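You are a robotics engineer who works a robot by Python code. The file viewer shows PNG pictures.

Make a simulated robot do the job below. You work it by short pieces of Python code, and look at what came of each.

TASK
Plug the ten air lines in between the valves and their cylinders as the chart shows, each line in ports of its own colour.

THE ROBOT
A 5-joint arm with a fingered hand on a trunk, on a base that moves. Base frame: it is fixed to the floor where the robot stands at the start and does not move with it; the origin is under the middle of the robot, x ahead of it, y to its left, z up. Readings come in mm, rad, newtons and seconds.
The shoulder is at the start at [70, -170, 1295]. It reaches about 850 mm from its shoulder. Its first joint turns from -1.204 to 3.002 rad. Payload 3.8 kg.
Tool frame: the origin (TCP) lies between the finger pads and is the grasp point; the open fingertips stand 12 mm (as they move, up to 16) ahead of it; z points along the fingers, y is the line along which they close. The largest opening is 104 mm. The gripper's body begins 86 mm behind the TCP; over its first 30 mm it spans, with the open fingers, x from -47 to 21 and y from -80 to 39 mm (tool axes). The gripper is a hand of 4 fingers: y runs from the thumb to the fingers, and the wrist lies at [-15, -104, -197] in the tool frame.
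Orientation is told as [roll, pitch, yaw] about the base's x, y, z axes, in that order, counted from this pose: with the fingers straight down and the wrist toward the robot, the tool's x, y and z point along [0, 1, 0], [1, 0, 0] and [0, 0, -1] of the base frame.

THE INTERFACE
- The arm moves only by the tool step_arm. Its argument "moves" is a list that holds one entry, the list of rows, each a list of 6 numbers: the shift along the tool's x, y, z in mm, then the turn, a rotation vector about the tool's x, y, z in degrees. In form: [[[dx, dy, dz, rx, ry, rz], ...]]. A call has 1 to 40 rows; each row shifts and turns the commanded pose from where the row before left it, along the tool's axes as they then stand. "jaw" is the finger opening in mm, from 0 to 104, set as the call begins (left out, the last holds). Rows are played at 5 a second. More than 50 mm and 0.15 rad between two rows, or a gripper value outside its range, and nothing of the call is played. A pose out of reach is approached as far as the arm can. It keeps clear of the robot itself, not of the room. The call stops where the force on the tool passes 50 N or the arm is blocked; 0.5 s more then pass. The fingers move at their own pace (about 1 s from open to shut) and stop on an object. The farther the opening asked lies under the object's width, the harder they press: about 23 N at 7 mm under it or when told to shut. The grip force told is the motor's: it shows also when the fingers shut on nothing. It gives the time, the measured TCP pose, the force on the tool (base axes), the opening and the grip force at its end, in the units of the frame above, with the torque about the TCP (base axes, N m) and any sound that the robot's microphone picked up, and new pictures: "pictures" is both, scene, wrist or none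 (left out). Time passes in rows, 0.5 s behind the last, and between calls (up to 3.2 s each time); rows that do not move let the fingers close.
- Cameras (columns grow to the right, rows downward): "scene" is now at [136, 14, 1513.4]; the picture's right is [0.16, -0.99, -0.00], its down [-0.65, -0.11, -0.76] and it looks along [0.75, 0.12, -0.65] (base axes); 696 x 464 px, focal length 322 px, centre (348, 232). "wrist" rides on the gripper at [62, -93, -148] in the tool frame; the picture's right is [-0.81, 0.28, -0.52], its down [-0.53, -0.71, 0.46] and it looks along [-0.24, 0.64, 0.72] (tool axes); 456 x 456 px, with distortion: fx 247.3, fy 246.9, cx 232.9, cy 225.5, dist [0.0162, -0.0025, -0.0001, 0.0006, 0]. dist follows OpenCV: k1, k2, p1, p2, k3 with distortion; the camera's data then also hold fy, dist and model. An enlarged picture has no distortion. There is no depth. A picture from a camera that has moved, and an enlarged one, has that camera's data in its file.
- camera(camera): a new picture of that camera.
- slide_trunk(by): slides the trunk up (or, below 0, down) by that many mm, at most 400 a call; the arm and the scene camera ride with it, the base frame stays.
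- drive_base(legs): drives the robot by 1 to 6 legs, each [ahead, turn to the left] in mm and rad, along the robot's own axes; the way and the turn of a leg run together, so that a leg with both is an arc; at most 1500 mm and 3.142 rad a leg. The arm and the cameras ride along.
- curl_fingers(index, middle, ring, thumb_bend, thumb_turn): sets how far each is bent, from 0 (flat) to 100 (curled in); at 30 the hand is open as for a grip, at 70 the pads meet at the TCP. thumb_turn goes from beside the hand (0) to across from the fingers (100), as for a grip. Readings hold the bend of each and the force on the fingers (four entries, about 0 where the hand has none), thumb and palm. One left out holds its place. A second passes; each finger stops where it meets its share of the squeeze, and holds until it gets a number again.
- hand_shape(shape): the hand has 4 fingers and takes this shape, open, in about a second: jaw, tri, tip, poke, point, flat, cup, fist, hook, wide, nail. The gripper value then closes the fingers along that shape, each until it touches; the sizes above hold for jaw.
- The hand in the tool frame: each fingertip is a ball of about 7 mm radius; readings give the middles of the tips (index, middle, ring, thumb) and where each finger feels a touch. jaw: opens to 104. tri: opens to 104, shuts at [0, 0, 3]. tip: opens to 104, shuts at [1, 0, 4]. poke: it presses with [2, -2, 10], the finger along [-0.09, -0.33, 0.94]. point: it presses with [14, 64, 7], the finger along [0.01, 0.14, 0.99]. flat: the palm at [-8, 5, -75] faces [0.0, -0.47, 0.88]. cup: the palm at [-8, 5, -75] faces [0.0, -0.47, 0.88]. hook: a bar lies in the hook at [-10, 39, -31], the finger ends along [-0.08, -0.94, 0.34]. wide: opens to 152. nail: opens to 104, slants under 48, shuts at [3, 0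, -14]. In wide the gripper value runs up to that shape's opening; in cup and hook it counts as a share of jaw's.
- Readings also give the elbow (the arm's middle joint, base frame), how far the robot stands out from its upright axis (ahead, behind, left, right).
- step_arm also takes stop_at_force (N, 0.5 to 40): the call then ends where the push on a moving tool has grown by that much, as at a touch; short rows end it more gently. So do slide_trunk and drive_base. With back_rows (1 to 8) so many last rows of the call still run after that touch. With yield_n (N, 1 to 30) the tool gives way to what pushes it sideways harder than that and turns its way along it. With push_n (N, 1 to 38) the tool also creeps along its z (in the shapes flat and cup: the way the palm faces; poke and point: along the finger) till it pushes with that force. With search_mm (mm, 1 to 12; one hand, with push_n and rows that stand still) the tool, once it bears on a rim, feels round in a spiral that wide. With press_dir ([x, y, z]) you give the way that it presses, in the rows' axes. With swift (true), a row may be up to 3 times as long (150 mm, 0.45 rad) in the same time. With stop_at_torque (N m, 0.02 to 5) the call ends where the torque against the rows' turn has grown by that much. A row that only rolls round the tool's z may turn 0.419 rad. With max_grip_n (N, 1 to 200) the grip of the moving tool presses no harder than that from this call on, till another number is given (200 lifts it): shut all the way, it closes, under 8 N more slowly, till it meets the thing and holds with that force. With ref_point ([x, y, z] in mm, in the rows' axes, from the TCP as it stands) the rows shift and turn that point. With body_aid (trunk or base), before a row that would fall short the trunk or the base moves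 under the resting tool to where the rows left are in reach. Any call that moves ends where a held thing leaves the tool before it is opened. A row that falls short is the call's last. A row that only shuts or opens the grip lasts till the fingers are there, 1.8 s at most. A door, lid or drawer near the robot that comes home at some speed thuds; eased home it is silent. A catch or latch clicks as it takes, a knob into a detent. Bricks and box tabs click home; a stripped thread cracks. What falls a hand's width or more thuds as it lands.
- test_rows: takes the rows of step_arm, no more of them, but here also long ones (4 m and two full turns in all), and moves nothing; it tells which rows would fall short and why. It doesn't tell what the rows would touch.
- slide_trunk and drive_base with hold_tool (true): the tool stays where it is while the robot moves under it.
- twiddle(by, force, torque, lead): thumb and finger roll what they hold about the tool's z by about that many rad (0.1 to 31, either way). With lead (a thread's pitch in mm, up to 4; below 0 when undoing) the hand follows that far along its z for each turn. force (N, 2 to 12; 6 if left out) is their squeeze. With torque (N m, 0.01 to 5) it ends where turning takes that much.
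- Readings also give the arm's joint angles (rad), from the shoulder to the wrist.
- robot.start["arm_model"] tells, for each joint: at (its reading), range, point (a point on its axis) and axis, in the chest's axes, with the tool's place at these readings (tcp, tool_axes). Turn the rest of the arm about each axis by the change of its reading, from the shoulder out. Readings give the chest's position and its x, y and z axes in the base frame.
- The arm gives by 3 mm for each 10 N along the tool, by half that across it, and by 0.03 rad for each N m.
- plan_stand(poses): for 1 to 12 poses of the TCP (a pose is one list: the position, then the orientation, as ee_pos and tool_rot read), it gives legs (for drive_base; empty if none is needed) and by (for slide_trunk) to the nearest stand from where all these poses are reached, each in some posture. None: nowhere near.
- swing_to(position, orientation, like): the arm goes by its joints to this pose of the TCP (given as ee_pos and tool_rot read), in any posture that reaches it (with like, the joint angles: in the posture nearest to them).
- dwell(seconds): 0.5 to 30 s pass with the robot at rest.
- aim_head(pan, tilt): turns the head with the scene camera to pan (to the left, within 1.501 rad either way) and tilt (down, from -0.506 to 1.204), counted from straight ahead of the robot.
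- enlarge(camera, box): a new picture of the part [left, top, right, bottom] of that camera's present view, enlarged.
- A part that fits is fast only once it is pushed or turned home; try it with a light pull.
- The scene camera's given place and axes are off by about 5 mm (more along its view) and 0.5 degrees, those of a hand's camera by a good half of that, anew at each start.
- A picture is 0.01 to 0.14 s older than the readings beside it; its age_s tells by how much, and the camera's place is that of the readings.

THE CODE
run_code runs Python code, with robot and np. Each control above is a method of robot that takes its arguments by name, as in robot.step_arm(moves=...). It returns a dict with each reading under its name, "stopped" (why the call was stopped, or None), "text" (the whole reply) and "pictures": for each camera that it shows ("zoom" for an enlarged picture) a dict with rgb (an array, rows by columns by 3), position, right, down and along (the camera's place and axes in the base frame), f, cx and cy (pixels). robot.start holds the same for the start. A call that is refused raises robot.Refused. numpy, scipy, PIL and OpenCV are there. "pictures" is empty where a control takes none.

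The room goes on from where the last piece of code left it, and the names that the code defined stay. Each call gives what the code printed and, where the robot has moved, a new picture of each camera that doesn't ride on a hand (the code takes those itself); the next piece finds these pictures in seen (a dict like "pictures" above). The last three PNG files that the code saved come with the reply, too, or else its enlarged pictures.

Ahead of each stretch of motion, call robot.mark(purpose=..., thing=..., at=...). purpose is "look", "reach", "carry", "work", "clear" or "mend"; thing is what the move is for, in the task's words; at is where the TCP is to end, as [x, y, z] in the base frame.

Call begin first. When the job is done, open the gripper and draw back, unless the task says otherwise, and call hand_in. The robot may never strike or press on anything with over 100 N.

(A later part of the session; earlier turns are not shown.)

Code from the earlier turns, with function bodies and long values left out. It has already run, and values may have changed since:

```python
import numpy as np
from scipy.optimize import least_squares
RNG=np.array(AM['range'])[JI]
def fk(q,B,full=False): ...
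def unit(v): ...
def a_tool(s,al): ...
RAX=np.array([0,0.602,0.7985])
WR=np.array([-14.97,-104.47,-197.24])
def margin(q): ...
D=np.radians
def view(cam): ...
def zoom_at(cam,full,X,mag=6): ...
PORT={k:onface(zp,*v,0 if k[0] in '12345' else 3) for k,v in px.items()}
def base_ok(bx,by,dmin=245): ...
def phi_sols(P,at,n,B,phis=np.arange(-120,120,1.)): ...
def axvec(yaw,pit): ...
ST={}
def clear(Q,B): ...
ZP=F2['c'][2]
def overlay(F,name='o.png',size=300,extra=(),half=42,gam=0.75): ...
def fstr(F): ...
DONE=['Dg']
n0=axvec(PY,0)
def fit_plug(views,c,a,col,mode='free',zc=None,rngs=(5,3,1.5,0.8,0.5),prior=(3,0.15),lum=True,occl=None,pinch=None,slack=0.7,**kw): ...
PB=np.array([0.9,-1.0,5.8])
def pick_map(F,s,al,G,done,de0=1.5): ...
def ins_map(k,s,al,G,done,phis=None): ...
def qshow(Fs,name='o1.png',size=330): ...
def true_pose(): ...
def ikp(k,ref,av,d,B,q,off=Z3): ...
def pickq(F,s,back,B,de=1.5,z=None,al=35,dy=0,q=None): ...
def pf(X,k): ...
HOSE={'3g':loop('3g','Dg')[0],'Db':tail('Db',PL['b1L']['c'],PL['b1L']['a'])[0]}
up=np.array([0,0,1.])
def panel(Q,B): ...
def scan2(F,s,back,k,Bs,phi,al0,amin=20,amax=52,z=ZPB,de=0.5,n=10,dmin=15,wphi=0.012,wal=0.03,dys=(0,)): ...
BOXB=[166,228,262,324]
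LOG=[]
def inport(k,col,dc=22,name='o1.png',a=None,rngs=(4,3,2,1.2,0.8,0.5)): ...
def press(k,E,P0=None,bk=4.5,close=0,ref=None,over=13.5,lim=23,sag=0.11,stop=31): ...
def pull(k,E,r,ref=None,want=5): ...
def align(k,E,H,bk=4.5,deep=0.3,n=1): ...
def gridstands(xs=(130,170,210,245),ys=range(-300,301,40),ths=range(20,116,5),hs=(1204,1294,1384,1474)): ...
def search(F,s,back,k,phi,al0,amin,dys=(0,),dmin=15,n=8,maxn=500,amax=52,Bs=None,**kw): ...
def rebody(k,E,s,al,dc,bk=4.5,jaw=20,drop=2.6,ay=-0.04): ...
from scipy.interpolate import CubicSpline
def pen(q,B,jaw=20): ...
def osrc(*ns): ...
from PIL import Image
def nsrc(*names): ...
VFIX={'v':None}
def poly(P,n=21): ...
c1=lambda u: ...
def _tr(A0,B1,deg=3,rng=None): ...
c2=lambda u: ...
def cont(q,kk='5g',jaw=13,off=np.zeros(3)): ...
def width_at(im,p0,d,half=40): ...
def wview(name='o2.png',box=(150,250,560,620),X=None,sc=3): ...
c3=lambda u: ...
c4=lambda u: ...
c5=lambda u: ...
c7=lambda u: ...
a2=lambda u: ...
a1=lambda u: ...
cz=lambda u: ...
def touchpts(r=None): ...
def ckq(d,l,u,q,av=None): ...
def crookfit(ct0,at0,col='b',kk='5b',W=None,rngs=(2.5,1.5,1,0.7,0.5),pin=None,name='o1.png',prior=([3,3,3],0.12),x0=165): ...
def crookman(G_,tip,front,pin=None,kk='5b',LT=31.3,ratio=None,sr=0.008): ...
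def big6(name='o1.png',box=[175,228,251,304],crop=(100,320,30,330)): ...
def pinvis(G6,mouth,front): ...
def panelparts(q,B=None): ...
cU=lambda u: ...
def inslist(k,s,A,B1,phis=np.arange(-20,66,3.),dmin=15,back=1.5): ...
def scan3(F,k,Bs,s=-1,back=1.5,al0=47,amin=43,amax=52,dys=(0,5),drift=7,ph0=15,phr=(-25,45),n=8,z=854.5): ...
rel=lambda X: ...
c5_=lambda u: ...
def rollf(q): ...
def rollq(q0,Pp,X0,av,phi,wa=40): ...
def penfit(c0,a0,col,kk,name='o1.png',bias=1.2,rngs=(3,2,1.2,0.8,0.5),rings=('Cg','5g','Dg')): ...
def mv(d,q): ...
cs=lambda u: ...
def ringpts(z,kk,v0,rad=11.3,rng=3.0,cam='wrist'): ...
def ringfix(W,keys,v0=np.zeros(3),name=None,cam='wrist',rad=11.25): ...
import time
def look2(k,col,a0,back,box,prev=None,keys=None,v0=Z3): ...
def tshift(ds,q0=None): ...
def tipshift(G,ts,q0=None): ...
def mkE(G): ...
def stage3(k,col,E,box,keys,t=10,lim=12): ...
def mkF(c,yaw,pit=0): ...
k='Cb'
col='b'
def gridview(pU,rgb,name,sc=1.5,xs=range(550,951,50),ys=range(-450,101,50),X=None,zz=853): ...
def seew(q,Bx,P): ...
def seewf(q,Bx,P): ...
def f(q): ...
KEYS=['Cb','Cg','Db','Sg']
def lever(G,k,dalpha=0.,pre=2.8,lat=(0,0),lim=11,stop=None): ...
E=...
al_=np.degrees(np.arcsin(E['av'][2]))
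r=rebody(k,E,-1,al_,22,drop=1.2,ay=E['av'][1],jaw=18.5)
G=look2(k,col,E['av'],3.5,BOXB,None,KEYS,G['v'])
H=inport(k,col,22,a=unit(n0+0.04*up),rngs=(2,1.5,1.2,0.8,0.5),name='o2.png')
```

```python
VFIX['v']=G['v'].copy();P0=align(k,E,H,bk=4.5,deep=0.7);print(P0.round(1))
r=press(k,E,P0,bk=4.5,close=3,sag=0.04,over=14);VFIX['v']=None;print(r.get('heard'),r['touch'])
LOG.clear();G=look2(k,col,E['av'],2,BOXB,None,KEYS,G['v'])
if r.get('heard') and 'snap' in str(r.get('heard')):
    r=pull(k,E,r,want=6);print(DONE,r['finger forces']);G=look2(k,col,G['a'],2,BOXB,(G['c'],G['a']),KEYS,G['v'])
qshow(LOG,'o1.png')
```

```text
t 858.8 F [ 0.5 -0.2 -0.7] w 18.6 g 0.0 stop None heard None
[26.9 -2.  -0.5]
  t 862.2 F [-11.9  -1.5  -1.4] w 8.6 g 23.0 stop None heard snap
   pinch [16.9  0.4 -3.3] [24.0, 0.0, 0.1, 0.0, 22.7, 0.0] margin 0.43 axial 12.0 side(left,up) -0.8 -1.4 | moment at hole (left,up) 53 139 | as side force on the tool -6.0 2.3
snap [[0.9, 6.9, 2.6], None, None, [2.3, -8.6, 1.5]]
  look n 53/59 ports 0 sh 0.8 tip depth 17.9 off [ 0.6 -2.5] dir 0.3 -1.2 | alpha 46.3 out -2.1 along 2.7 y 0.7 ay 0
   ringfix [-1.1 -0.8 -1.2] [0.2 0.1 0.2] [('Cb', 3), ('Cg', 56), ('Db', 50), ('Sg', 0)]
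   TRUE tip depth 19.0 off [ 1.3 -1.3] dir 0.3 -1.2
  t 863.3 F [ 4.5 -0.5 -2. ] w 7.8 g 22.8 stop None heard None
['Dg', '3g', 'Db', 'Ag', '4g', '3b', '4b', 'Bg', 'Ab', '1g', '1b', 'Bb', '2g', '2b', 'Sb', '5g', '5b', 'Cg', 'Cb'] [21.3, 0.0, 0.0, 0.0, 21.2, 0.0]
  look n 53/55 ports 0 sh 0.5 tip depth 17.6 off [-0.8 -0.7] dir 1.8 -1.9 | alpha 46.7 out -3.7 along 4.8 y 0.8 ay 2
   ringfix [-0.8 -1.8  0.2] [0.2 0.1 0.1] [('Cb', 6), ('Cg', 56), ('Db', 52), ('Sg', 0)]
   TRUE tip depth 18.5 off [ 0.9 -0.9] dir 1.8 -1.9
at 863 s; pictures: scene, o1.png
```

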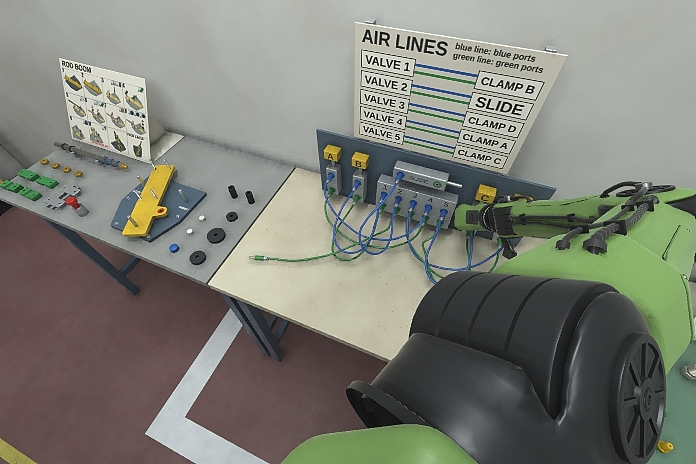

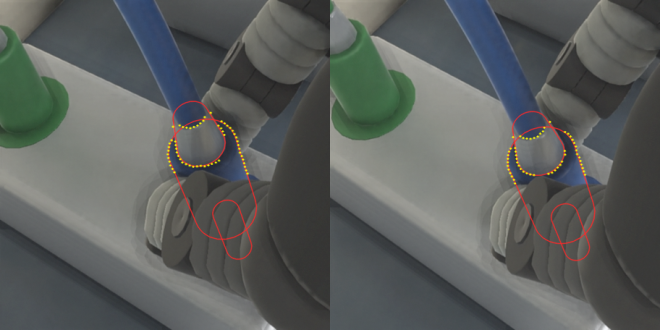

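```python
S=view('scene');zs=robot.enlarge(camera='scene',box=[300,160,456,264])['pictures']['zoom'];Image.fromarray(zs['rgb']).resize((1392,928),Image.LANCZOS).save('o1.png')
zs2=robot.enlarge(camera='scene',box=[232,200,388,304])['pictures']['zoom'];Image.fromarray(zs2['rgb']).resize((1044,696),Image.LANCZOS).save('o2.png')
W=true_pose();zw=robot.enlarge(camera='wrist',box=[256,0,456,200])['pictures']['zoom'];Image.fromarray(zw['rgb']).resize((912,912),Image.LANCZOS).save('o3.png')
for kk in HOSE: print(kk,HOSE[kk][::3].round().astype(int).tolist())
```

```text
3g [[917, 108, 907], [858, 88, 904], [819, 36, 891], [794, -28, 878], [803, -88, 884], [840, -134, 890], [891, -159, 903]]
4g [[920, 62, 907], [860, 77, 890], [823, 127, 885], [802, 188, 882], [800, 253, 881], [818, 316, 890], [860, 363, 903]]
3b [[917, 108, 954], [856, 89, 933], [817, 46, 896], [812, -18, 875], [817, -86, 898], [840, -136, 931], [891, -160, 962]]
4b [[920, 62, 954], [859, 81, 942], [826, 131, 920], [816, 197, 896], [812, 263, 886], [824, 320, 913], [862, 364, 953]]
Bg [[906, 287, 907], [842, 294, 897], [782, 294, 874], [738, 254, 855], [753, 195, 868], [809, 179, 906], [869, 191, 911]]
1b [[906, 287, 971], [843, 294, 960], [785, 297, 932], [744, 262, 900], [758, 202, 895], [811, 181, 920], [870, 191, 947]]
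2g [[914, 154, 907], [852, 159, 895], [799, 198, 889], [754, 243, 875], [713, 291, 863], [679, 347, 853], [649, 404, 854]]
2b [[914, 154, 954], [853, 136, 943], [792, 129, 925], [746, 167, 934], [766, 202, 980], [817, 191, 1017], [872, 167, 1041]]
5g [[940, 16, 907], [874, 30, 901], [812, 9, 888], [756, -24, 863], [759, -86, 871], [819, -104, 900], [884, -81, 907]]
5b [[922, 16, 954], [860, 6, 938], [804, -10, 907], [752, -34, 876], [700, -68, 857], [651, -112, 853], [606, -159, 853]]
at 863 s; pictures: o1.png, o2.png, o3.png
```

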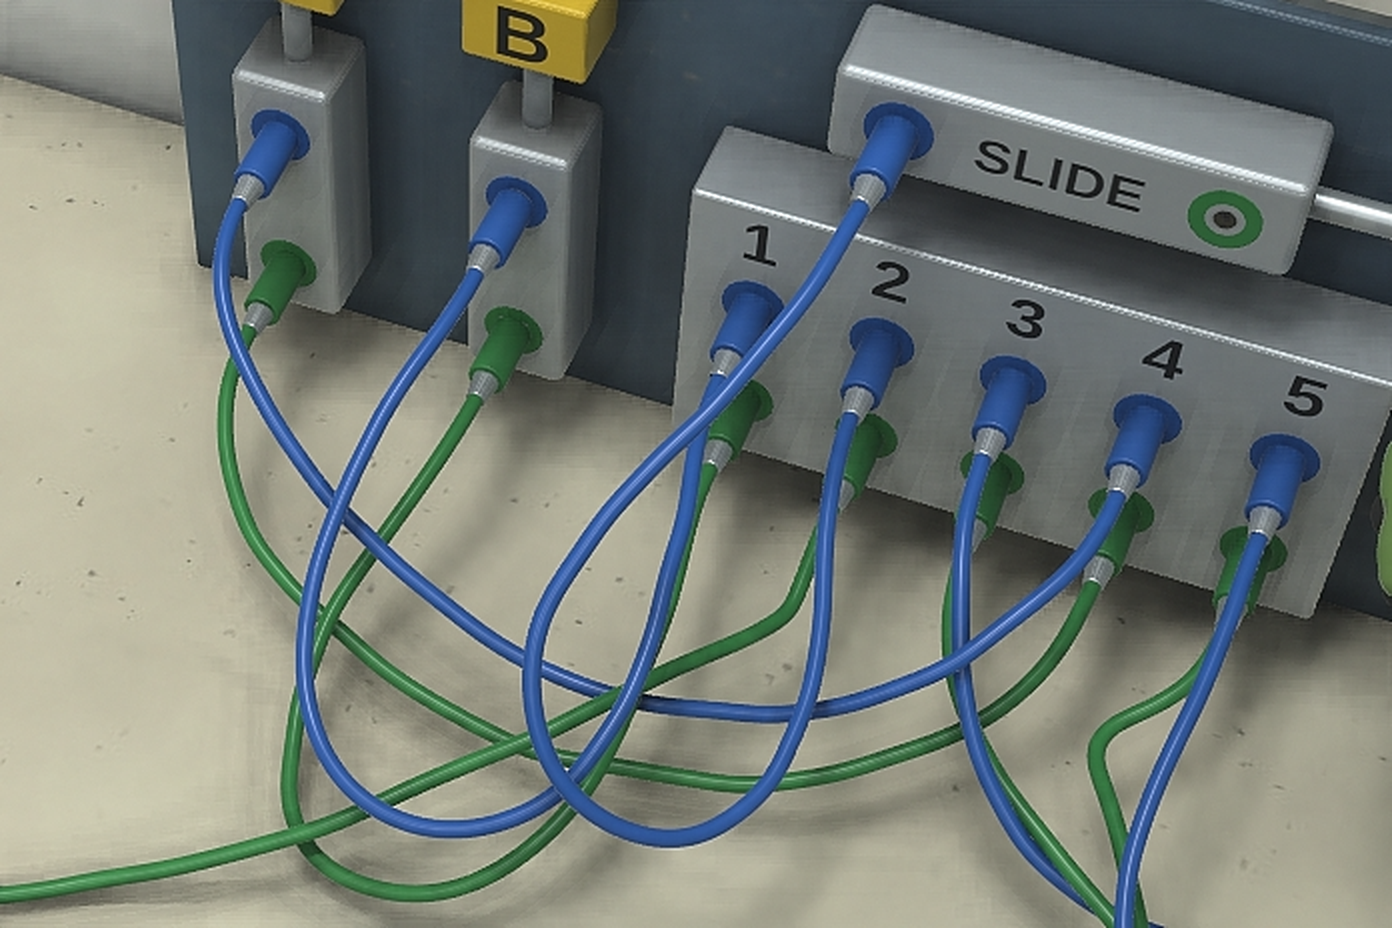

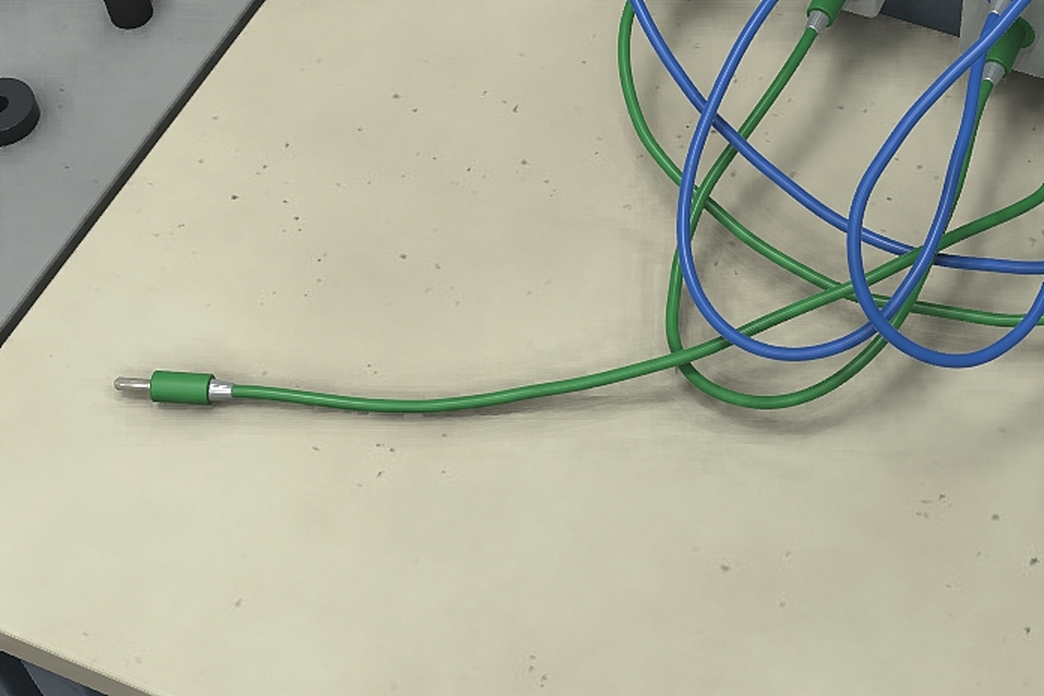

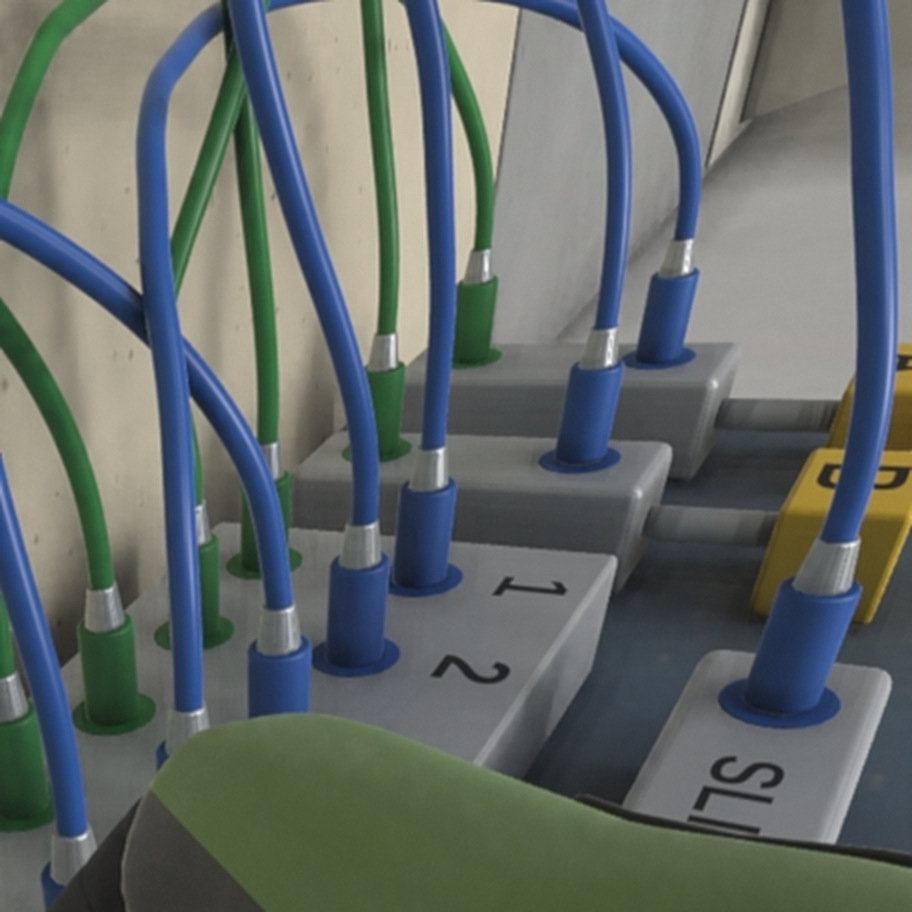

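```python
osrc('pick_map');osrc('ins_map');osrc('pickR');osrc('rodT');osrc('pickA')
```

```text
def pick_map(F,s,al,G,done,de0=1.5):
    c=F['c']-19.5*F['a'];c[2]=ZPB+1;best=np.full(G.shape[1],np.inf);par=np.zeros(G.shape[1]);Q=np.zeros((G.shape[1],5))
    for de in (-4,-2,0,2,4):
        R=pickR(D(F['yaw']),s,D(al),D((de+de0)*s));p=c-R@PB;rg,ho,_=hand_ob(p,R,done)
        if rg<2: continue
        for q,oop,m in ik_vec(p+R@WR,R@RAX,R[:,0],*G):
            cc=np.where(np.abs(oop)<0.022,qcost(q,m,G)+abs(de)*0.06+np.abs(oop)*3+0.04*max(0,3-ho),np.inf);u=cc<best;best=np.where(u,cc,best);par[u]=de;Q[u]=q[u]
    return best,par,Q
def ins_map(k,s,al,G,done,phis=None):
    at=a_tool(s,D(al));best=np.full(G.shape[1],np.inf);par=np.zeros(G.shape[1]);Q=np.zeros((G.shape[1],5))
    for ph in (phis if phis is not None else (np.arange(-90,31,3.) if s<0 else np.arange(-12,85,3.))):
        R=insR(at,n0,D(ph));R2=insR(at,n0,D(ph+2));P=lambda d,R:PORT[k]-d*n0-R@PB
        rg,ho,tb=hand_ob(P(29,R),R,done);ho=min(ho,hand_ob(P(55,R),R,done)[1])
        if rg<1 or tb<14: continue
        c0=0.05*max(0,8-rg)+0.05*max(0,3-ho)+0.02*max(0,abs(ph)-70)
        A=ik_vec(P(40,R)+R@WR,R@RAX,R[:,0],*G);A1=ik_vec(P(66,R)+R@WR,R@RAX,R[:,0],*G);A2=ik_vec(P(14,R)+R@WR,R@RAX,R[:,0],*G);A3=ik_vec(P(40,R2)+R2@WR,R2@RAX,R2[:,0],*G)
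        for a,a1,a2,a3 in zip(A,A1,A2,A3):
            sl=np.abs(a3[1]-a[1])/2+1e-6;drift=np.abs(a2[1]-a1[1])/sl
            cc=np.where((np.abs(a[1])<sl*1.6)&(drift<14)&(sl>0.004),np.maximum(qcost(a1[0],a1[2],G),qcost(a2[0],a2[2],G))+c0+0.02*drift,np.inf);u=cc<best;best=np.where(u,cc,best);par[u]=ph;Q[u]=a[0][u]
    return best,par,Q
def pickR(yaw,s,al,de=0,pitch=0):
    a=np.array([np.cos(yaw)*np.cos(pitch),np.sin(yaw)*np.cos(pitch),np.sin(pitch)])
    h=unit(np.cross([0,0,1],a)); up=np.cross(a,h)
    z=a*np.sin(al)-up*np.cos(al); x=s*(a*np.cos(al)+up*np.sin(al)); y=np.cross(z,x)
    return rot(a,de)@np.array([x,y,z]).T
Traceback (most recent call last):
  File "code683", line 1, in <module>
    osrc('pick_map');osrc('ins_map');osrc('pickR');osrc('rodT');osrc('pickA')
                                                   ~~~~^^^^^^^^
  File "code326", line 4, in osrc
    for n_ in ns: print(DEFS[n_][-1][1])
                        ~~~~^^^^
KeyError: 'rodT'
at 863 s; pictures: none, as the robot has not moved
```

```python
HOSE['5b']=poly([(922,16,954),(890,14,951),(840,12,930),(795,8,903),(760,-15,893),(755,-60,905),(790,-90,935),(850,-85,962),(895,-74,970),(928,-72,971)],21)
keep2g=HOSE.pop('2g')
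Bs=gridstands(xs=(10,50,90,130,170,210,240),ys=range(-100,461,40),ths=range(-10,91,5),hs=(1204,1294,1384,1474))
for c_,yw in (((600,-20),-120),((570,60),-145),((650,-50),-95)):
    print(c_,yw);Fg=mkF((*c_,857.3),yw);t0=time.time();o_=search(Fg,-1,2,'Sg',(-42,33),48,40,n=6,maxn=120,Bs=Bs,z=854.5,wphi=0.01,amax=56)
HOSE['2g']=keep2g
```

```text
(600, -20) -120
candidates 559 2
(570, 60) -145
candidates 193 2
0 1.87 3 [ 50. 180.] 60 1474 al 43.6 dy 0 [ 0.1  0.6  0.7 -1.7  1.4] (243, 78) phi -72.0 [ 0.5  0.9  0.3 -0.6 -1.7] m 0.31 se 0.33 panel 10 (16, 6)
1 1.95 3 [ 90. 140.] 65 1474 al 52.4 dy 0 [ 0.2  0.5  0.6 -1.8  1.4] (220, 64) phi -18.0 [-0.6  1.2  0.9  0.2  0.1] m 0.23 se 0.39 panel 9 (53, 55)
2 2.65 3 [130. -60.] 75 1474 al 46.7 dy 0 [ 0.4  0.4  0.5 -1.8  1.6] (235, 72) phi -15.0 [-0.7  1.3  1.1  0.   0.5] m 0.11 se 0.39 panel 9 (55, 58)
(650, -50) -95
candidates 1020 2
at 863 s; pictures: none, as the robot has not moved
```

```python
keep2g=HOSE.pop('2g')
Bs=gridstands(xs=(10,50,90,130,170,210,240),ys=range(-220,461,40),ths=range(-10,101,5),hs=(1114,1204,1294,1384,1474));Gs=np.array([b[1] for b in Bs]).T
t0=time.time();c2,p2,Q2=ins_map('Sg',-1,46,Gs,['Dg'],phis=np.arange(-72,31,3.));c3,p3,Q3=ins_map('Sg',-1,40,Gs,['Dg'],phis=np.arange(-72,31,3.));ok=np.isfinite(c2);print(ok.sum(),(ok&np.isfinite(c3)).sum(),time.time()-t0)
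for h_ in (1114,1204,1294,1384,1474):
    i=np.where(ok&(Gs[3]==h_))[0];print(h_,len(i),'phi hist',np.histogram(p2[i],bins=np.arange(-75,40,15))[0])
HOSE['2g']=keep2g
POSES=[(570,100,-160),(570,60,-145),(580,20,-133),(600,-20,-120),(625,-40,-107),(650,-50,-95),(690,-70,-80)]
idx=np.where(ok)[0];RES={}
for x,y,yw in POSES:
    a_=axvec(D(yw),0);Fq=dict(c=np.array([x,y,857.3])+18*a_,a=a_,yaw=yw);best=np.full(len(idx),np.inf)
    for al in (45,48,51,54): c1,p1,Q1=pick_map(Fq,-1,al,Gs[:,idx],['Dg']);best=np.minimum(best,c1+0.05*np.abs(p1))
    j=idx[np.isfinite(best)];RES[(x,y,yw)]=(j,best[np.isfinite(best)]+c2[j]);print((x,y,yw),len(j),'phi hist',np.histogram(p2[j],bins=np.arange(-75,40,15))[0],[(Gs[:2,i].astype(int).tolist(),round(np.degrees(Gs[2,i])),int(Gs[3,i]),int(p2[i])) for i in j[np.argsort(RES[(x,y,yw)][1]+0.01*np.abs(p2[j]+35))[:5]]])
```

```text
2006 1556 7.44043493270874
1114 221 phi hist [40 80 64 24  3 10  0]
1204 352 phi hist [ 79 126  95  35  11   6   0]
1294 480 phi hist [123 185 126  36   8   2   0]
1384 505 phi hist [157 188 129  27   4   0   0]
1474 448 phi hist [131 167 117  28   1   4   0]
(570, 100, -160) 2 phi hist [2 0 0 0 0 0 0] [([130, 100], 55, 1474, -72), ([170, -20], 60, 1474, -66)]
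(570, 60, -145) 4 phi hist [4 0 0 0 0 0 0] [([240, -180], 80, 1474, -69), ([130, -60], 70, 1474, -72), ([210, -140], 75, 1474, -69), ([170, -60], 70, 1474, -72)]
(580, 20, -133) 1 phi hist [1 0 0 0 0 0 0] [([210, -220], 85, 1474, -72)]
(600, -20, -120) 1 phi hist [1 0 0 0 0 0 0] [([130, 460], 10, 1114, -72)]
(625, -40, -107) 14 phi hist [14  0  0  0  0  0  0] [([90, 380], 20, 1204, -72), ([130, 420], 10, 1114, -69), ([130, 460], 10, 1114, -72), ([130, 460], 5, 1114, -69), ([90, 420], 15, 1204, -72)]
(650, -50, -95) 44 phi hist [39  4  0  1  0  0  0] [([90, 340], 20, 1204, -69), ([130, 420], 10, 1114, -69), ([130, 340], 20, 1204, -72), ([130, 460], 5, 1204, -69), ([130, 420], 5, 1114, -63)]
(690, -70, -80) 134 phi hist [95 38  1  0  0  0  0] [([130, 380], 5, 1204, -63), ([130, 420], 5, 1204, -66), ([90, 260], 25, 1204, -66), ([90, 300], 20, 1204, -66), ([130, 300], 15, 1204, -63)]
at 863 s; pictures: none, as the robot has not moved
```

```python
print(RAX,WR);keep2g=HOSE.pop('2g')
Fg=mkF((675,-60,857.3),-85);a_=Fg['a'];Fq=dict(c=Fg['c']+18*a_,a=a_,yaw=-85)
Bs=gridstands(xs=(50,90,130,170,210,240),ys=range(-20,461,40),ths=range(-5,66,5),hs=(1114,1159,1204,1249,1294,1339,1384));Gs=np.array([b[1] for b in Bs]).T;best=np.full(len(Bs),np.inf)
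for al in (45,48,51,54): c1,p1,Q1=pick_map(Fq,-1,al,Gs,['Dg']);best=np.minimum(best,c1+0.05*np.abs(p1))
sel=[(b[0],b[1],b[2]*0.3) for b,c_ in zip(Bs,best) if np.isfinite(c_)];print(len(sel));t0=time.time()
o_=scan2(Fg,-1,2,'Sg',sel,(-35,42),48,amin=43,amax=55,z=854.5,n=22,wphi=0.006);print(time.time()-t0);HOSE['2g']=keep2g;OS=o_
```

```text
[0.    0.602 0.798] [ -14.97 -104.47 -197.24]
741
0 0.59 3 [130. 300.] 30 1249 al 48.0 dy 0 [-0.7  1.3  2.  -1.4  1. ] (210, 39) phi -17.0 [-0.8  2.1  1.1  0.5  0.6] m 0.35 se 0.22 panel 9 (53, 54)
1 0.61 3 [ 90. 260.] 35 1249 al 48.9 dy 0 [-0.5  1.2  1.9 -1.4  0.8] (210, 39) phi -20.0 [-0.9  2.1  1.   0.5  0.6] m 0.26 se 0.22 panel 9 (52, 52)
2 0.62 3 [ 90. 260.] 30 1204 al 49.6 dy 0 [-0.3  1.1  2.  -1.5  0.6] (210, 40) phi -26.0 [-0.9  2.3  1.   0.5  0.7] m 0.26 se 0.18 panel 9 (52, 49)
3 0.63 3 [130. 300.] 25 1204 al 49.9 dy 0 [-0.5  1.2  2.1 -1.5  0.7] (210, 40) phi -23.0 [-0.8  2.3  1.2  0.5  0.6] m 0.28 se 0.17 panel 9 (53, 51)
4 0.64 3 [130. 340.] 25 1249 al 46.9 dy 0 [-0.6  1.2  1.9 -1.3  0.8] (210, 39) phi -29.0 [-0.9  2.3  1.1  0.5  0.6] m 0.23 se 0.16 panel 9 (48, 46)
5 0.64 3 [ 90. 300.] 40 1294 al 48.9 dy 0 [-0.8  1.3  1.7 -1.2  1.2] (210, 39) phi -20.0 [-0.9  1.9  0.9  0.5  0.5] m 0.25 se 0.27 panel 9 (52, 53)
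6 0.65 3 [130. 380.] 25 1249 al 49.6 dy 0 [-0.7  1.4  1.8 -1.2  1. ] (210, 40) phi -29.0 [-0.9  2.2  1.   0.5  0.4] m 0.23 se 0.17 panel 9 (46, 44)
7 0.65 3 [170. 340.] 20 1204 al 50.1 dy 0 [-0.6  1.3  2.1 -1.4  0.8] (210, 40) phi -20.0 [-0.7  2.3  1.3  0.4  0.5] m 0.30 se 0.18 panel 9 (53, 53)
8 0.69 3 [130. 220.] 30 1204 al 45.1 dy 0 [-0.4  1.1  2.2 -1.7  0.7] (210, 38) phi -14.0 [-0.8  2.3  1.2  0.5  0.8] m 0.30 se 0.19 panel 9 (53, 56)
9 0.70 3 [ 90. 180.] 35 1204 al 45.0 dy 0 [-0.3  1.   2.1 -1.7  0.6] (210, 38) phi -17.0 [-0.9  2.3  1.   0.5  0.9] m 0.27 se 0.19 panel 9 (52, 54)
10 0.70 3 [ 90. 180.] 40 1249 al 45.3 dy 0 [-0.5  1.1  2.  -1.6  0.8] (210, 38) phi -11.0 [-0.8  2.1  1.1  0.5  0.8] m 0.32 se 0.25 panel 9 (53, 56)
11 0.70 3 [ 90. 220.] 35 1204 al 50.6 dy 0 [-0.4  1.1  2.  -1.6  0.7] (210, 40) phi -14.0 [-0.8  2.2  1.1  0.5  0.7] m 0.38 se 0.22 panel 9 (54, 55)
12 0.71 3 [130. 260.] 30 1204 al 50.6 dy 0 [-0.5  1.2  2.1 -1.6  0.8] (210, 40) phi -11.0 [-0.7  2.1  1.2  0.5  0.6] m 0.44 se 0.25 panel 9 (54, 57)
13 0.71 3 [130. 260.] 30 1249 al 43.9 dy 0 [-0.5  1.1  2.  -1.4  0.8] (210, 38) phi -17.0 [-0.8  2.2  1.2  0.5  0.7] m 0.31 se 0.19 panel 9 (52, 54)
14 0.72 3 [170. 340.] 25 1249 al 47.1 dy 0 [-0.9  1.5  2.  -1.3  1.2] (210, 39) phi -14.0 [-0.7  2.1  1.2  0.5  0.5] m 0.42 se 0.22 panel 9 (53, 55)
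15 0.72 3 [ 50. 180.] 40 1204 al 50.7 dy 0 [-0.3  1.1  1.9 -1.7  0.6] (210, 40) phi -20.0 [-0.9  2.2  0.9  0.5  0.7] m 0.24 se 0.24 panel 9 (53, 53)
16 0.73 3 [170. 260.] 25 1204 al 45.4 dy 0 [-0.5  1.2  2.2 -1.6  0.7] (210, 38) phi -11.0 [-0.7  2.2  1.3  0.5  0.7] m 0.33 se 0.22 panel 9 (54, 57)
17 0.74 3 [ 90. 260.] 40 1294 al 46.1 dy 0 [-0.7  1.2  1.8 -1.3  1.1] (210, 38) phi -17.0 [-0.9  2.   1.   0.5  0.6] m 0.23 se 0.26 panel 9 (52, 53)
18 0.74 3 [ 90. 140.] 45 1249 al 46.2 dy 0 [-0.5  1.1  2.  -1.7  0.9] (210, 39) phi -71.0 [ 0.8  0.7  1.2 -1.6 -2. ] m 0.33 se 0.20 panel 9 (14, 6)
19 0.74 3 [ 50. 100.] 50 1249 al 47.6 dy 0 [-0.4  1.   1.9 -1.7  0.8] (210, 39) phi -71.0 [ 0.9  0.8  0.9 -1.4 -2. ] m 0.45 se 0.25 panel 9 (16, 9)
20 0.74 3 [ 90. 260.] 25 1159 al 48.8 dy 0 [-0.1  1.   2.1 -1.6  0.3] (210, 39) phi -65.0 [ 1.1  0.5  1.  -1.6 -2.3] m 0.33 se 0.25 panel 9 (18, 14)
21 0.74 3 [170. 300.] 25 1249 al 43.0 dy 0 [-0.7  1.3  2.1 -1.4  1. ] (210, 38) phi -14.0 [-0.8  2.2  1.3  0.5  0.7] m 0.37 se 0.21 panel 9 (52, 55)
31.103331804275513
at 863 s; pictures: none, as the robot has not moved
```

```python
S=view('scene');vS,_=ringfix(S,['Sg','Sb','Ag','Ab','Bg'],cam='scene');z=zoom_at('scene',S,np.array([630,468,857.]),6)
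F1=fit_plug([('scene',z)],np.array([630,468,857.3]),axvec(D(112),0),'g',rngs=(8,5,3,2,1.2,0.8,0.5),prior=([8,8,0.8],0.3),mode='table',zc=ZP,wz=3,wp=300);print(fstr(F1));overlay(F1,'o1.png',400)
def rev(F): return dict(c=F['c'].copy(),a=-F['a'],yaw=F['yaw']-180)
for x,y,hd in ((130,300,30),(130,300,25),(130,260,30)):
    for h_ in (1204,1249,1340,1430):
        b=np.array([x,y,D(hd),h_]);print((x,y,hd,h_),[(nm,s_,[(float(A_),q_.round(1).tolist(),round(float(margin(q_)),2)) for A_,q_ in pickq(Fx,s_,0,b,0.5,854.5,25,0)]) for nm,Fx in (('F',F1),('rev',rev(F1))) for s_ in (1,-1) if pickq(Fx,s_,0,b,0.5,854.5,25,0)])
```

```text
ringfix [-0.9 -0.2  0.2] [0.3 0.1 0.3] [('Sg', 72), ('Sb', 0), ('Ag', 41), ('Ab', 5), ('Bg', 42)]
c [628.9 467.7 857.2] yaw 111.7 pit 0.1 n [146] med [0.12]
(130, 300, 30, 1204) [('F', 1, [(12.3, [0.2, -0.1, 2.1, -1.6, 0.2], 0.31)])]
(130, 300, 30, 1249) [('F', 1, [(11.9, [0.2, -0.1, 2.0, -1.5, 0.2], 0.31)])]
(130, 300, 30, 1340) [('F', 1, [(11.1, [0.1, -0.1, 1.8, -1.2, 0.2], 0.32)])]
(130, 300, 30, 1430) [('F', 1, [(10.4, [0.1, -0.1, 1.4, -0.9, 0.2], 0.33)])]
(130, 300, 25, 1204) [('F', 1, [(15.3, [0.2, -0.2, 2.0, -1.6, 0.1], 0.21)])]
(130, 300, 25, 1249) [('F', 1, [(14.5, [0.2, -0.2, 1.9, -1.5, 0.1], 0.21)])]
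(130, 300, 25, 1340) [('F', 1, [(12.8, [0.1, -0.2, 1.7, -1.2, 0.1], 0.23)])]
(130, 300, 25, 1430) [('F', 1, [(11.3, [0.1, -0.1, 1.4, -0.9, 0.1], 0.26)])]
(130, 260, 30, 1204) [('F', 1, [(17.1, [0.3, -0.2, 2.0, -1.6, 0.2], 0.24)])]
(130, 260, 30, 1249) [('F', 1, [(16.4, [0.2, -0.2, 1.9, -1.4, 0.2], 0.25)])]
(130, 260, 30, 1340) [('F', 1, [(14.9, [0.1, -0.1, 1.7, -1.1, 0.2], 0.26)])]
(130, 260, 30, 1430) [('F', 1, [(13.7, [0.1, -0.1, 1.4, -0.8, 0.2], 0.28)])]
at 863 s; pictures: o1.png
```

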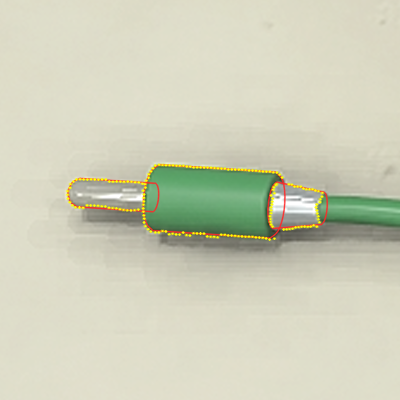

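```python
def sweep(q0,at_,b,pts,yaws,n=40,wd=60,wroll=8):
    p,R=fk(q0,b);P=np.r_[[p+R@PB],np.array(pts,float)];t=np.r_[0,np.cumsum(np.linalg.norm(np.diff(P,axis=0),axis=1)**0.8)];t/=t[-1];tt=np.linspace(0,1,n)
    X=CubicSpline(t,P,bc_type='natural')(tt);a0=R@at_;Y=PchipInterpolator(t,np.r_[np.degrees(np.arctan2(a0[1],a0[0])),yaws])(tt);Q=[q0]
    for x,y in zip(X[1:],Y[1:]):
        a_=axvec(D(y),0);qp=Q[-1]
        def f(q):
            p,R=fk(q,b);return np.r_[(p+R@PB-x),(R@at_-a_)*wd,(q-qp)*10,wroll*R[2,1],np.clip(0.1-(q-RNG[:,0]),0,None)*600,np.clip(0.1-(RNG[:,1]-q),0,None)*600]
        Q.append(least_squares(f,qp).x)
    return np.array(Q)
from scipy.interpolate import PchipInterpolator
def sweepinfo(Q,at_,b,ev=4):
    for q in list(Q[::ev])+[Q[-1]]:
        p,R=fk(q,b);a_=R@at_;z_,fc,el=clear([q],b);print('  ',(p+R@PB).round().astype(int),'yaw %4.0f pitch %3.0f roll %3.0f'%(np.degrees(np.arctan2(a_[1],a_[0]))%360,np.degrees(np.arcsin(a_[2])),np.degrees(np.arcsin(R[2,1]))),q.round(2),'table %.0f elbow %.0f'%(z_[0],el[0]),pen(q,b,14))
keep2g=HOSE.pop('2g')
for x,y,hd,h_ in ((130,300,30,1249),(130,300,30,1400)):
    b=np.array([x,y,D(hd),h_]);A_,q0=pickq(F1,1,0,b,0.5,854.5,25,0)[0];at_=a_tool(1,D(A_));print((x,y,hd,h_),A_)
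    Q=sweep(q0,at_,b,[(610,440,875),(555,330,882),(535,190,885),(570,50,882),(675,-55,870)],[118,142,178,225,272]);sweepinfo(Q,at_,b)
HOSE['2g']=keep2g
```

```text
(130, 300, 30, 1249) 11.9
   [629 468 855] yaw  112 pitch   0 roll  -1 [ 0.16 -0.09  1.99 -1.49  0.2 ] table -4 elbow 70 {}
   [605 433 878] yaw  116 pitch  -5 roll   1 [ 0.1  -0.07  2.18 -1.6   0.08] table 19 elbow 64 {}
   [575 382 883] yaw  126 pitch -13 roll -10 [ 0.13 -0.01  2.25 -1.91 -0.07] table 23 elbow 66 {}
   [550 323 880] yaw  136 pitch -23 roll -11 [-0.02  0.07  2.41 -1.91 -0.26] table 19 elbow 60 {}
   [547 264 864] yaw  154 pitch -31 roll -20 [-0.1   0.18  2.42 -1.91 -0.5 ] table 1 elbow 64 {}
   [548 197 858] yaw  179 pitch -34 roll -34 [-0.2   0.32  2.43 -1.92 -0.76] table -9 elbow 77 {}
   [553 128 863] yaw  205 pitch -27 roll -51 [-0.31  0.49  2.43 -1.92 -1.03] table -9 elbow 105 {}
   [562  69 878] yaw  225 pitch -12 roll -69 [-0.43  0.67  2.42 -1.91 -1.28] table -6 elbow 144 {}
   [592  20 879] yaw  237 pitch   0 roll -78 [-0.53  0.84  2.31 -1.79 -1.41] table -10 elbow 189 {}
   [637 -24 874] yaw  255 pitch   3 roll -81 [-0.97  1.39  2.2  -1.32 -1.  ] table -19 elbow 339 {}
   [676 -53 867] yaw  261 pitch   9 roll -77 [-1.05  1.53  2.04 -1.18 -1.  ] table -25 elbow 366 {}
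(130, 300, 30, 1400) 10.6
   [629 468 855] yaw  112 pitch   0 roll  -1 [ 0.07 -0.07  1.56 -0.98  0.19] table -4 elbow 214 {}
   [605 433 878] yaw  117 pitch  -5 roll  -1 [-0.03 -0.06  1.77 -1.1   0.08] table 20 elbow 210 {}
   [576 381 884] yaw  132 pitch  -7 roll -45 [ 0.34 -0.01  1.37 -1.84 -0.08] table 15 elbow 240 {}
   [552 321 881] yaw  146 pitch  -7 roll -46 [ 0.21  0.05  1.54 -1.91 -0.33] table 11 elbow 224 {}
   [538 259 881] yaw  161 pitch  -9 roll -47 [ 0.06  0.11  1.73 -1.91 -0.59] table 11 elbow 215 {}
   [535 196 883] yaw  178 pitch  -8 roll -51 [-0.05  0.2   1.81 -1.91 -0.87] table 12 elbow 216 {}
   [541 132 885] yaw  196 pitch  -1 roll -57 [-0.12  0.3   1.82 -1.91 -1.18] table 13 elbow 224 {}
   [559  72 883] yaw  217 pitch   0 roll -61 [-0.28  0.42  1.88 -1.73 -1.45] table 8 elbow 244 {}
   [592  20 879] yaw  237 pitch   0 roll -66 [-0.45  0.59  1.87 -1.41 -1.63] table -0 elbow 282 {}
   [637 -24 874] yaw  257 pitch   0 roll -72 [-0.59  0.77  1.75 -0.96 -1.73] table -10 elbow 331 {}
   [675 -55 870] yaw  272 pitch   0 roll -75 [-0.64  0.87  1.56 -0.57 -1.82] table -17 elbow 357 {}
at 863 s; pictures: none, as the robot has not moved
```

```python
osrc('insR');nsrc('rollof','panel','pen')
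for x,y,hd in ((130,300,30),(130,200,30),(130,100,45),(190,-95,73),(200,100,60)):
    for h_ in (1250,1400,1474):
        b=np.array([x,y,D(hd),h_]);pk=pickq(F1,1,0,b,0.5,854.5,25,0);print((x,y,hd,h_),[(float(A_),q_.round(1).tolist()) for A_,q_ in pk])
        if pk:
            at_=a_tool(1,D(pk[0][0]));print('      ',[(float(ph),q_.round(1).tolist(),int(panel([q_],b)[0])) for ph,q_ in phi_sols(PORT['Sg']-35*n0,at_,n0,b,np.arange(-180,181,2.))])
```

```text
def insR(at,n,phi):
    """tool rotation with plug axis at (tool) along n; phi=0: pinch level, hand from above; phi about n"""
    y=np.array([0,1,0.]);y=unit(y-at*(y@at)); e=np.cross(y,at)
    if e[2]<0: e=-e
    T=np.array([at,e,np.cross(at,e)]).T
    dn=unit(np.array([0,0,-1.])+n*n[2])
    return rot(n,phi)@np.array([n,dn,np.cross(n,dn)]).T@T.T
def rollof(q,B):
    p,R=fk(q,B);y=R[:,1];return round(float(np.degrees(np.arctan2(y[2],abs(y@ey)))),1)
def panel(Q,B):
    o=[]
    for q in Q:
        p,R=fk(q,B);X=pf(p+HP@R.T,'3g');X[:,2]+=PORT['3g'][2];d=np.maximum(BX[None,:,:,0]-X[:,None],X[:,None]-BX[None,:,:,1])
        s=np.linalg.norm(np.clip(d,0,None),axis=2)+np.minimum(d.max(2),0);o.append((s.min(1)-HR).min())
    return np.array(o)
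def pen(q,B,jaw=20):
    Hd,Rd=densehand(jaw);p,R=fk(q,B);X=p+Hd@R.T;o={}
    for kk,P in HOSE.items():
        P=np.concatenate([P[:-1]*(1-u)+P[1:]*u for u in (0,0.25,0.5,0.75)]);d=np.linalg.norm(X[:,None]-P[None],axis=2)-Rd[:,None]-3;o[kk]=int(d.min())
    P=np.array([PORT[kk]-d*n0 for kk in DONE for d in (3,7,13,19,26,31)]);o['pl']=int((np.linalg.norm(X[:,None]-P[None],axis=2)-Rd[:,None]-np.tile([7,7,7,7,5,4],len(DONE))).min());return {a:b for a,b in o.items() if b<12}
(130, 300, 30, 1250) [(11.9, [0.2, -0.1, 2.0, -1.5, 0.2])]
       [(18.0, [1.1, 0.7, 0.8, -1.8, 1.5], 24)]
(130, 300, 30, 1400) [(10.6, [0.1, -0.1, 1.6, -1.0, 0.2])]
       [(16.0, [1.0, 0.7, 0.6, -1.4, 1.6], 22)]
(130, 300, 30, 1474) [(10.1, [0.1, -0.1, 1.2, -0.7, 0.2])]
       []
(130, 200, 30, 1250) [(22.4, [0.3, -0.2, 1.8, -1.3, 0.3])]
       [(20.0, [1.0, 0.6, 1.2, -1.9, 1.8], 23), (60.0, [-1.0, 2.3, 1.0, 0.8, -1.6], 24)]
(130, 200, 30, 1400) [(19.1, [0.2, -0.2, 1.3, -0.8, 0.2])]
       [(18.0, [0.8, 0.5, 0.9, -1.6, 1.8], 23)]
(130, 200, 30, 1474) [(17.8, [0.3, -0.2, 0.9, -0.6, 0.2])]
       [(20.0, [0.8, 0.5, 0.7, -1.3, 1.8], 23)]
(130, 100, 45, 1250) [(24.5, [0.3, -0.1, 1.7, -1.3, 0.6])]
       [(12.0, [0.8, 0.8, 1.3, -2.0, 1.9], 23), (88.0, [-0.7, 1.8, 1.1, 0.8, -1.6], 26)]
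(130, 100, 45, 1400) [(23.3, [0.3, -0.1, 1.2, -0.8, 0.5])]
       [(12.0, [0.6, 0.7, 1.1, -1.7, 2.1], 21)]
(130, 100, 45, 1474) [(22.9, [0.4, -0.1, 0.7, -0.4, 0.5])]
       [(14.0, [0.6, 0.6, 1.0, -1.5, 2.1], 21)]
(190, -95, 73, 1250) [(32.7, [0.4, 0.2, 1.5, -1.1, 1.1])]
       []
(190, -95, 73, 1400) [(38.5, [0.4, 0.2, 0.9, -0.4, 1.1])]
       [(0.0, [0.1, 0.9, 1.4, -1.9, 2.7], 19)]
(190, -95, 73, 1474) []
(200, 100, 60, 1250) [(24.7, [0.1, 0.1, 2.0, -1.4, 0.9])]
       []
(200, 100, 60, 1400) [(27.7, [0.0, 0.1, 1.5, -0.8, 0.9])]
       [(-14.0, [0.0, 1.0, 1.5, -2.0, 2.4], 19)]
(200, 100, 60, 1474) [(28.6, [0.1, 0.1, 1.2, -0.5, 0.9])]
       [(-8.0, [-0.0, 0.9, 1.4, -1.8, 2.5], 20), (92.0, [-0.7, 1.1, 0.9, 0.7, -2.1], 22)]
at 863 s; pictures: none, as the robot has not moved
```

```python
t0=time.time();keep2g=HOSE.pop('2g',keep2g);out=[]
for x in (130,170,205,240):
  for y in range(20,301,40):
    if not base_ok(x,y): continue
    for hd in range(20,71,10):
      for h_ in (1330,1400,1474):
        b=np.array([x,y,D(hd),h_]);pk=[p_ for p_ in pickq(F1,1,0,b,0.5,854.5,28,0) if 19<p_[0]<40 and margin(p_[1])>0.12]
        if not pk: continue
        A_,q0=pk[0];at_=a_tool(1,D(A_))
        for ph,qi in phi_sols(PORT['Sg']-35*n0,at_,n0,b,np.arange(40,112,4.)):
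            if qi[4]>0: continue
            qa=ikp('Sg',PB,at_,46,b,qi);qb=ikp('Sg',PB,at_,18,b,qa);m=min(margin(qa),margin(qb));se=np.abs(qa-qb).max()/28*35
            if m>0.1 and se<0.45: out.append((b,A_,q0,ph,qi,m,se,panel([qb],b)[0]))
HOSE['2g']=keep2g;print(len(out),time.time()-t0)
out.sort(key=lambda o:abs(o[3]-70)*0.01+abs(o[1]-28)*0.03+3*max(0,0.3-o[5])+2*max(0,o[6]-0.25)+0.05*max(0,8-o[7]))
for i,(b,A_,q0,ph,qi,m,se,pc_) in enumerate(out[:24]): print(i,b[:2],round(np.degrees(b[2])),b[3],'A',A_,q0.round(1),'phi',ph,qi.round(1),'m %.2f se %.2f panel %.0f'%(m,se,pc_))
OUT=out
```

```text
41 16.037782192230225
0 [170. 100.] 40 1330.0 A 28.8 [ 0.2 -0.2  1.5 -1.   0.5] phi 72.0 [-0.9  2.   1.4  0.3 -1.6] m 0.25 se 0.20 panel 10
1 [170. 140.] 40 1330.0 A 25.5 [ 0.2 -0.2  1.6 -1.   0.4] phi 76.0 [-0.9  1.9  1.3  0.5 -1.7] m 0.25 se 0.21 panel 10
2 [240. 220.] 60 1474.0 A 26.9 [-0.3  0.2  1.5 -0.5  0.9] phi 96.0 [-0.6  1.   0.4  1.3 -2.2] m 0.42 se 0.25 panel 10
3 [130.  20.] 50 1330.0 A 28.3 [ 0.4 -0.1  1.2 -0.9  0.7] phi 76.0 [-0.9  1.9  1.3  0.4 -1.5] m 0.21 se 0.22 panel 10
4 [130.  60.] 50 1330.0 A 25.2 [ 0.3 -0.   1.4 -1.   0.6] phi 76.0 [-0.9  1.8  1.2  0.5 -1.7] m 0.23 se 0.24 panel 10
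5 [205. 180.] 50 1400.0 A 22.8 [-0.1  0.   1.7 -0.9  0.6] phi 92.0 [-0.7  1.3  0.9  0.9 -2. ] m 0.33 se 0.23 panel 10
6 [170.  60.] 40 1330.0 A 31.8 [ 0.3 -0.2  1.4 -0.9  0.5] phi 72.0 [-0.9  2.1  1.5  0.2 -1.5] m 0.21 se 0.16 panel 10
7 [205. 100.] 40 1330.0 A 31.5 [ 0.1 -0.3  1.6 -0.9  0.4] phi 88.0 [-0.7  1.7  1.5  0.3 -1.7] m 0.40 se 0.32 panel 10
8 [170. 140.] 60 1400.0 A 20.8 [-0.   0.2  1.6 -0.9  0.9] phi 92.0 [-0.6  1.2  0.6  1.1 -2. ] m 0.34 se 0.26 panel 10
9 [205. 220.] 60 1400.0 A 20.3 [-0.3  0.3  1.8 -0.9  1. ] phi 92.0 [-0.7  1.2  0.4  1.4 -2.1] m 0.36 se 0.22 panel 10
10 [205. 140.] 50 1400.0 A 25.8 [ 0.  -0.   1.6 -0.8  0.6] phi 100.0 [-0.6  1.2  1.   0.9 -2. ] m 0.41 se 0.29 panel 10
11 [170. 140.] 50 1330.0 A 22.5 [ 0.1  0.   1.7 -1.1  0.6] phi 100.0 [-0.5  1.4  0.9  1.  -1.9] m 0.45 se 0.25 panel 10
12 [170. 180.] 40 1330.0 A 22.1 [ 0.1 -0.1  1.7 -1.1  0.4] phi 76.0 [-0.9  1.8  1.1  0.7 -1.8] m 0.22 se 0.19 panel 10
13 [240. 220.] 50 1400.0 A 22.9 [-0.2  0.   1.8 -0.8  0.6] phi 104.0 [-0.6  1.2  0.7  1.2 -2.1] m 0.45 se 0.24 panel 10
14 [170.  60.] 50 1400.0 A 28.6 [ 0.3 -0.1  1.2 -0.7  0.7] phi 72.0 [-1.   1.8  1.4  0.2 -1.7] m 0.15 se 0.25 panel 10
15 [205. 140.] 60 1474.0 A 26.8 [-0.   0.1  1.3 -0.5  0.9] phi 92.0 [-0.6  1.1  0.8  0.9 -2.1] m 0.34 se 0.38 panel 10
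16 [130. 100.] 50 1330.0 A 21.9 [ 0.3  0.   1.5 -1.   0.6] phi 76.0 [-0.9  1.8  1.   0.7 -1.7] m 0.21 se 0.23 panel 10
17 [170. 100.] 50 1400.0 A 25.7 [ 0.2 -0.   1.4 -0.8  0.6] phi 76.0 [-1.   1.7  1.2  0.5 -1.7] m 0.18 se 0.26 panel 10
18 [170. 100.] 70 1474.0 A 26.1 [ 0.   0.3  1.2 -0.5  1.1] phi 92.0 [-0.4  1.   0.3  1.1 -2.1] m 0.37 se 0.38 panel 10
19 [205. 180.] 60 1474.0 A 24.5 [-0.1  0.2  1.4 -0.6  0.9] phi 84.0 [-0.7  1.2  0.7  0.9 -2.1] m 0.24 se 0.32 panel 10
20 [205. 140.] 40 1400.0 A 26.7 [ 0.1 -0.2  1.5 -0.8  0.4] phi 68.0 [-1.   1.9  1.4  0.3 -1.8] m 0.13 se 0.20 panel 10
21 [205. 220.] 50 1400.0 A 19.7 [-0.2  0.1  1.8 -0.9  0.6] phi 84.0 [-0.7  1.4  0.8  1.  -2.1] m 0.23 se 0.18 panel 10
22 [170. 140.] 70 1474.0 A 24.5 [-0.1  0.3  1.3 -0.5  1.1] phi 80.0 [-0.7  1.1  0.5  1.  -2.1] m 0.24 se 0.35 panel 10
23 [240. 180.] 50 1474.0 A 25.6 [-0.1 -0.   1.4 -0.5  0.6] phi 76.0 [-0.9  1.4  1.2  0.5 -2.1] m 0.17 se 0.30 panel 10
at 863 s; pictures: none, as the robot has not moved
```

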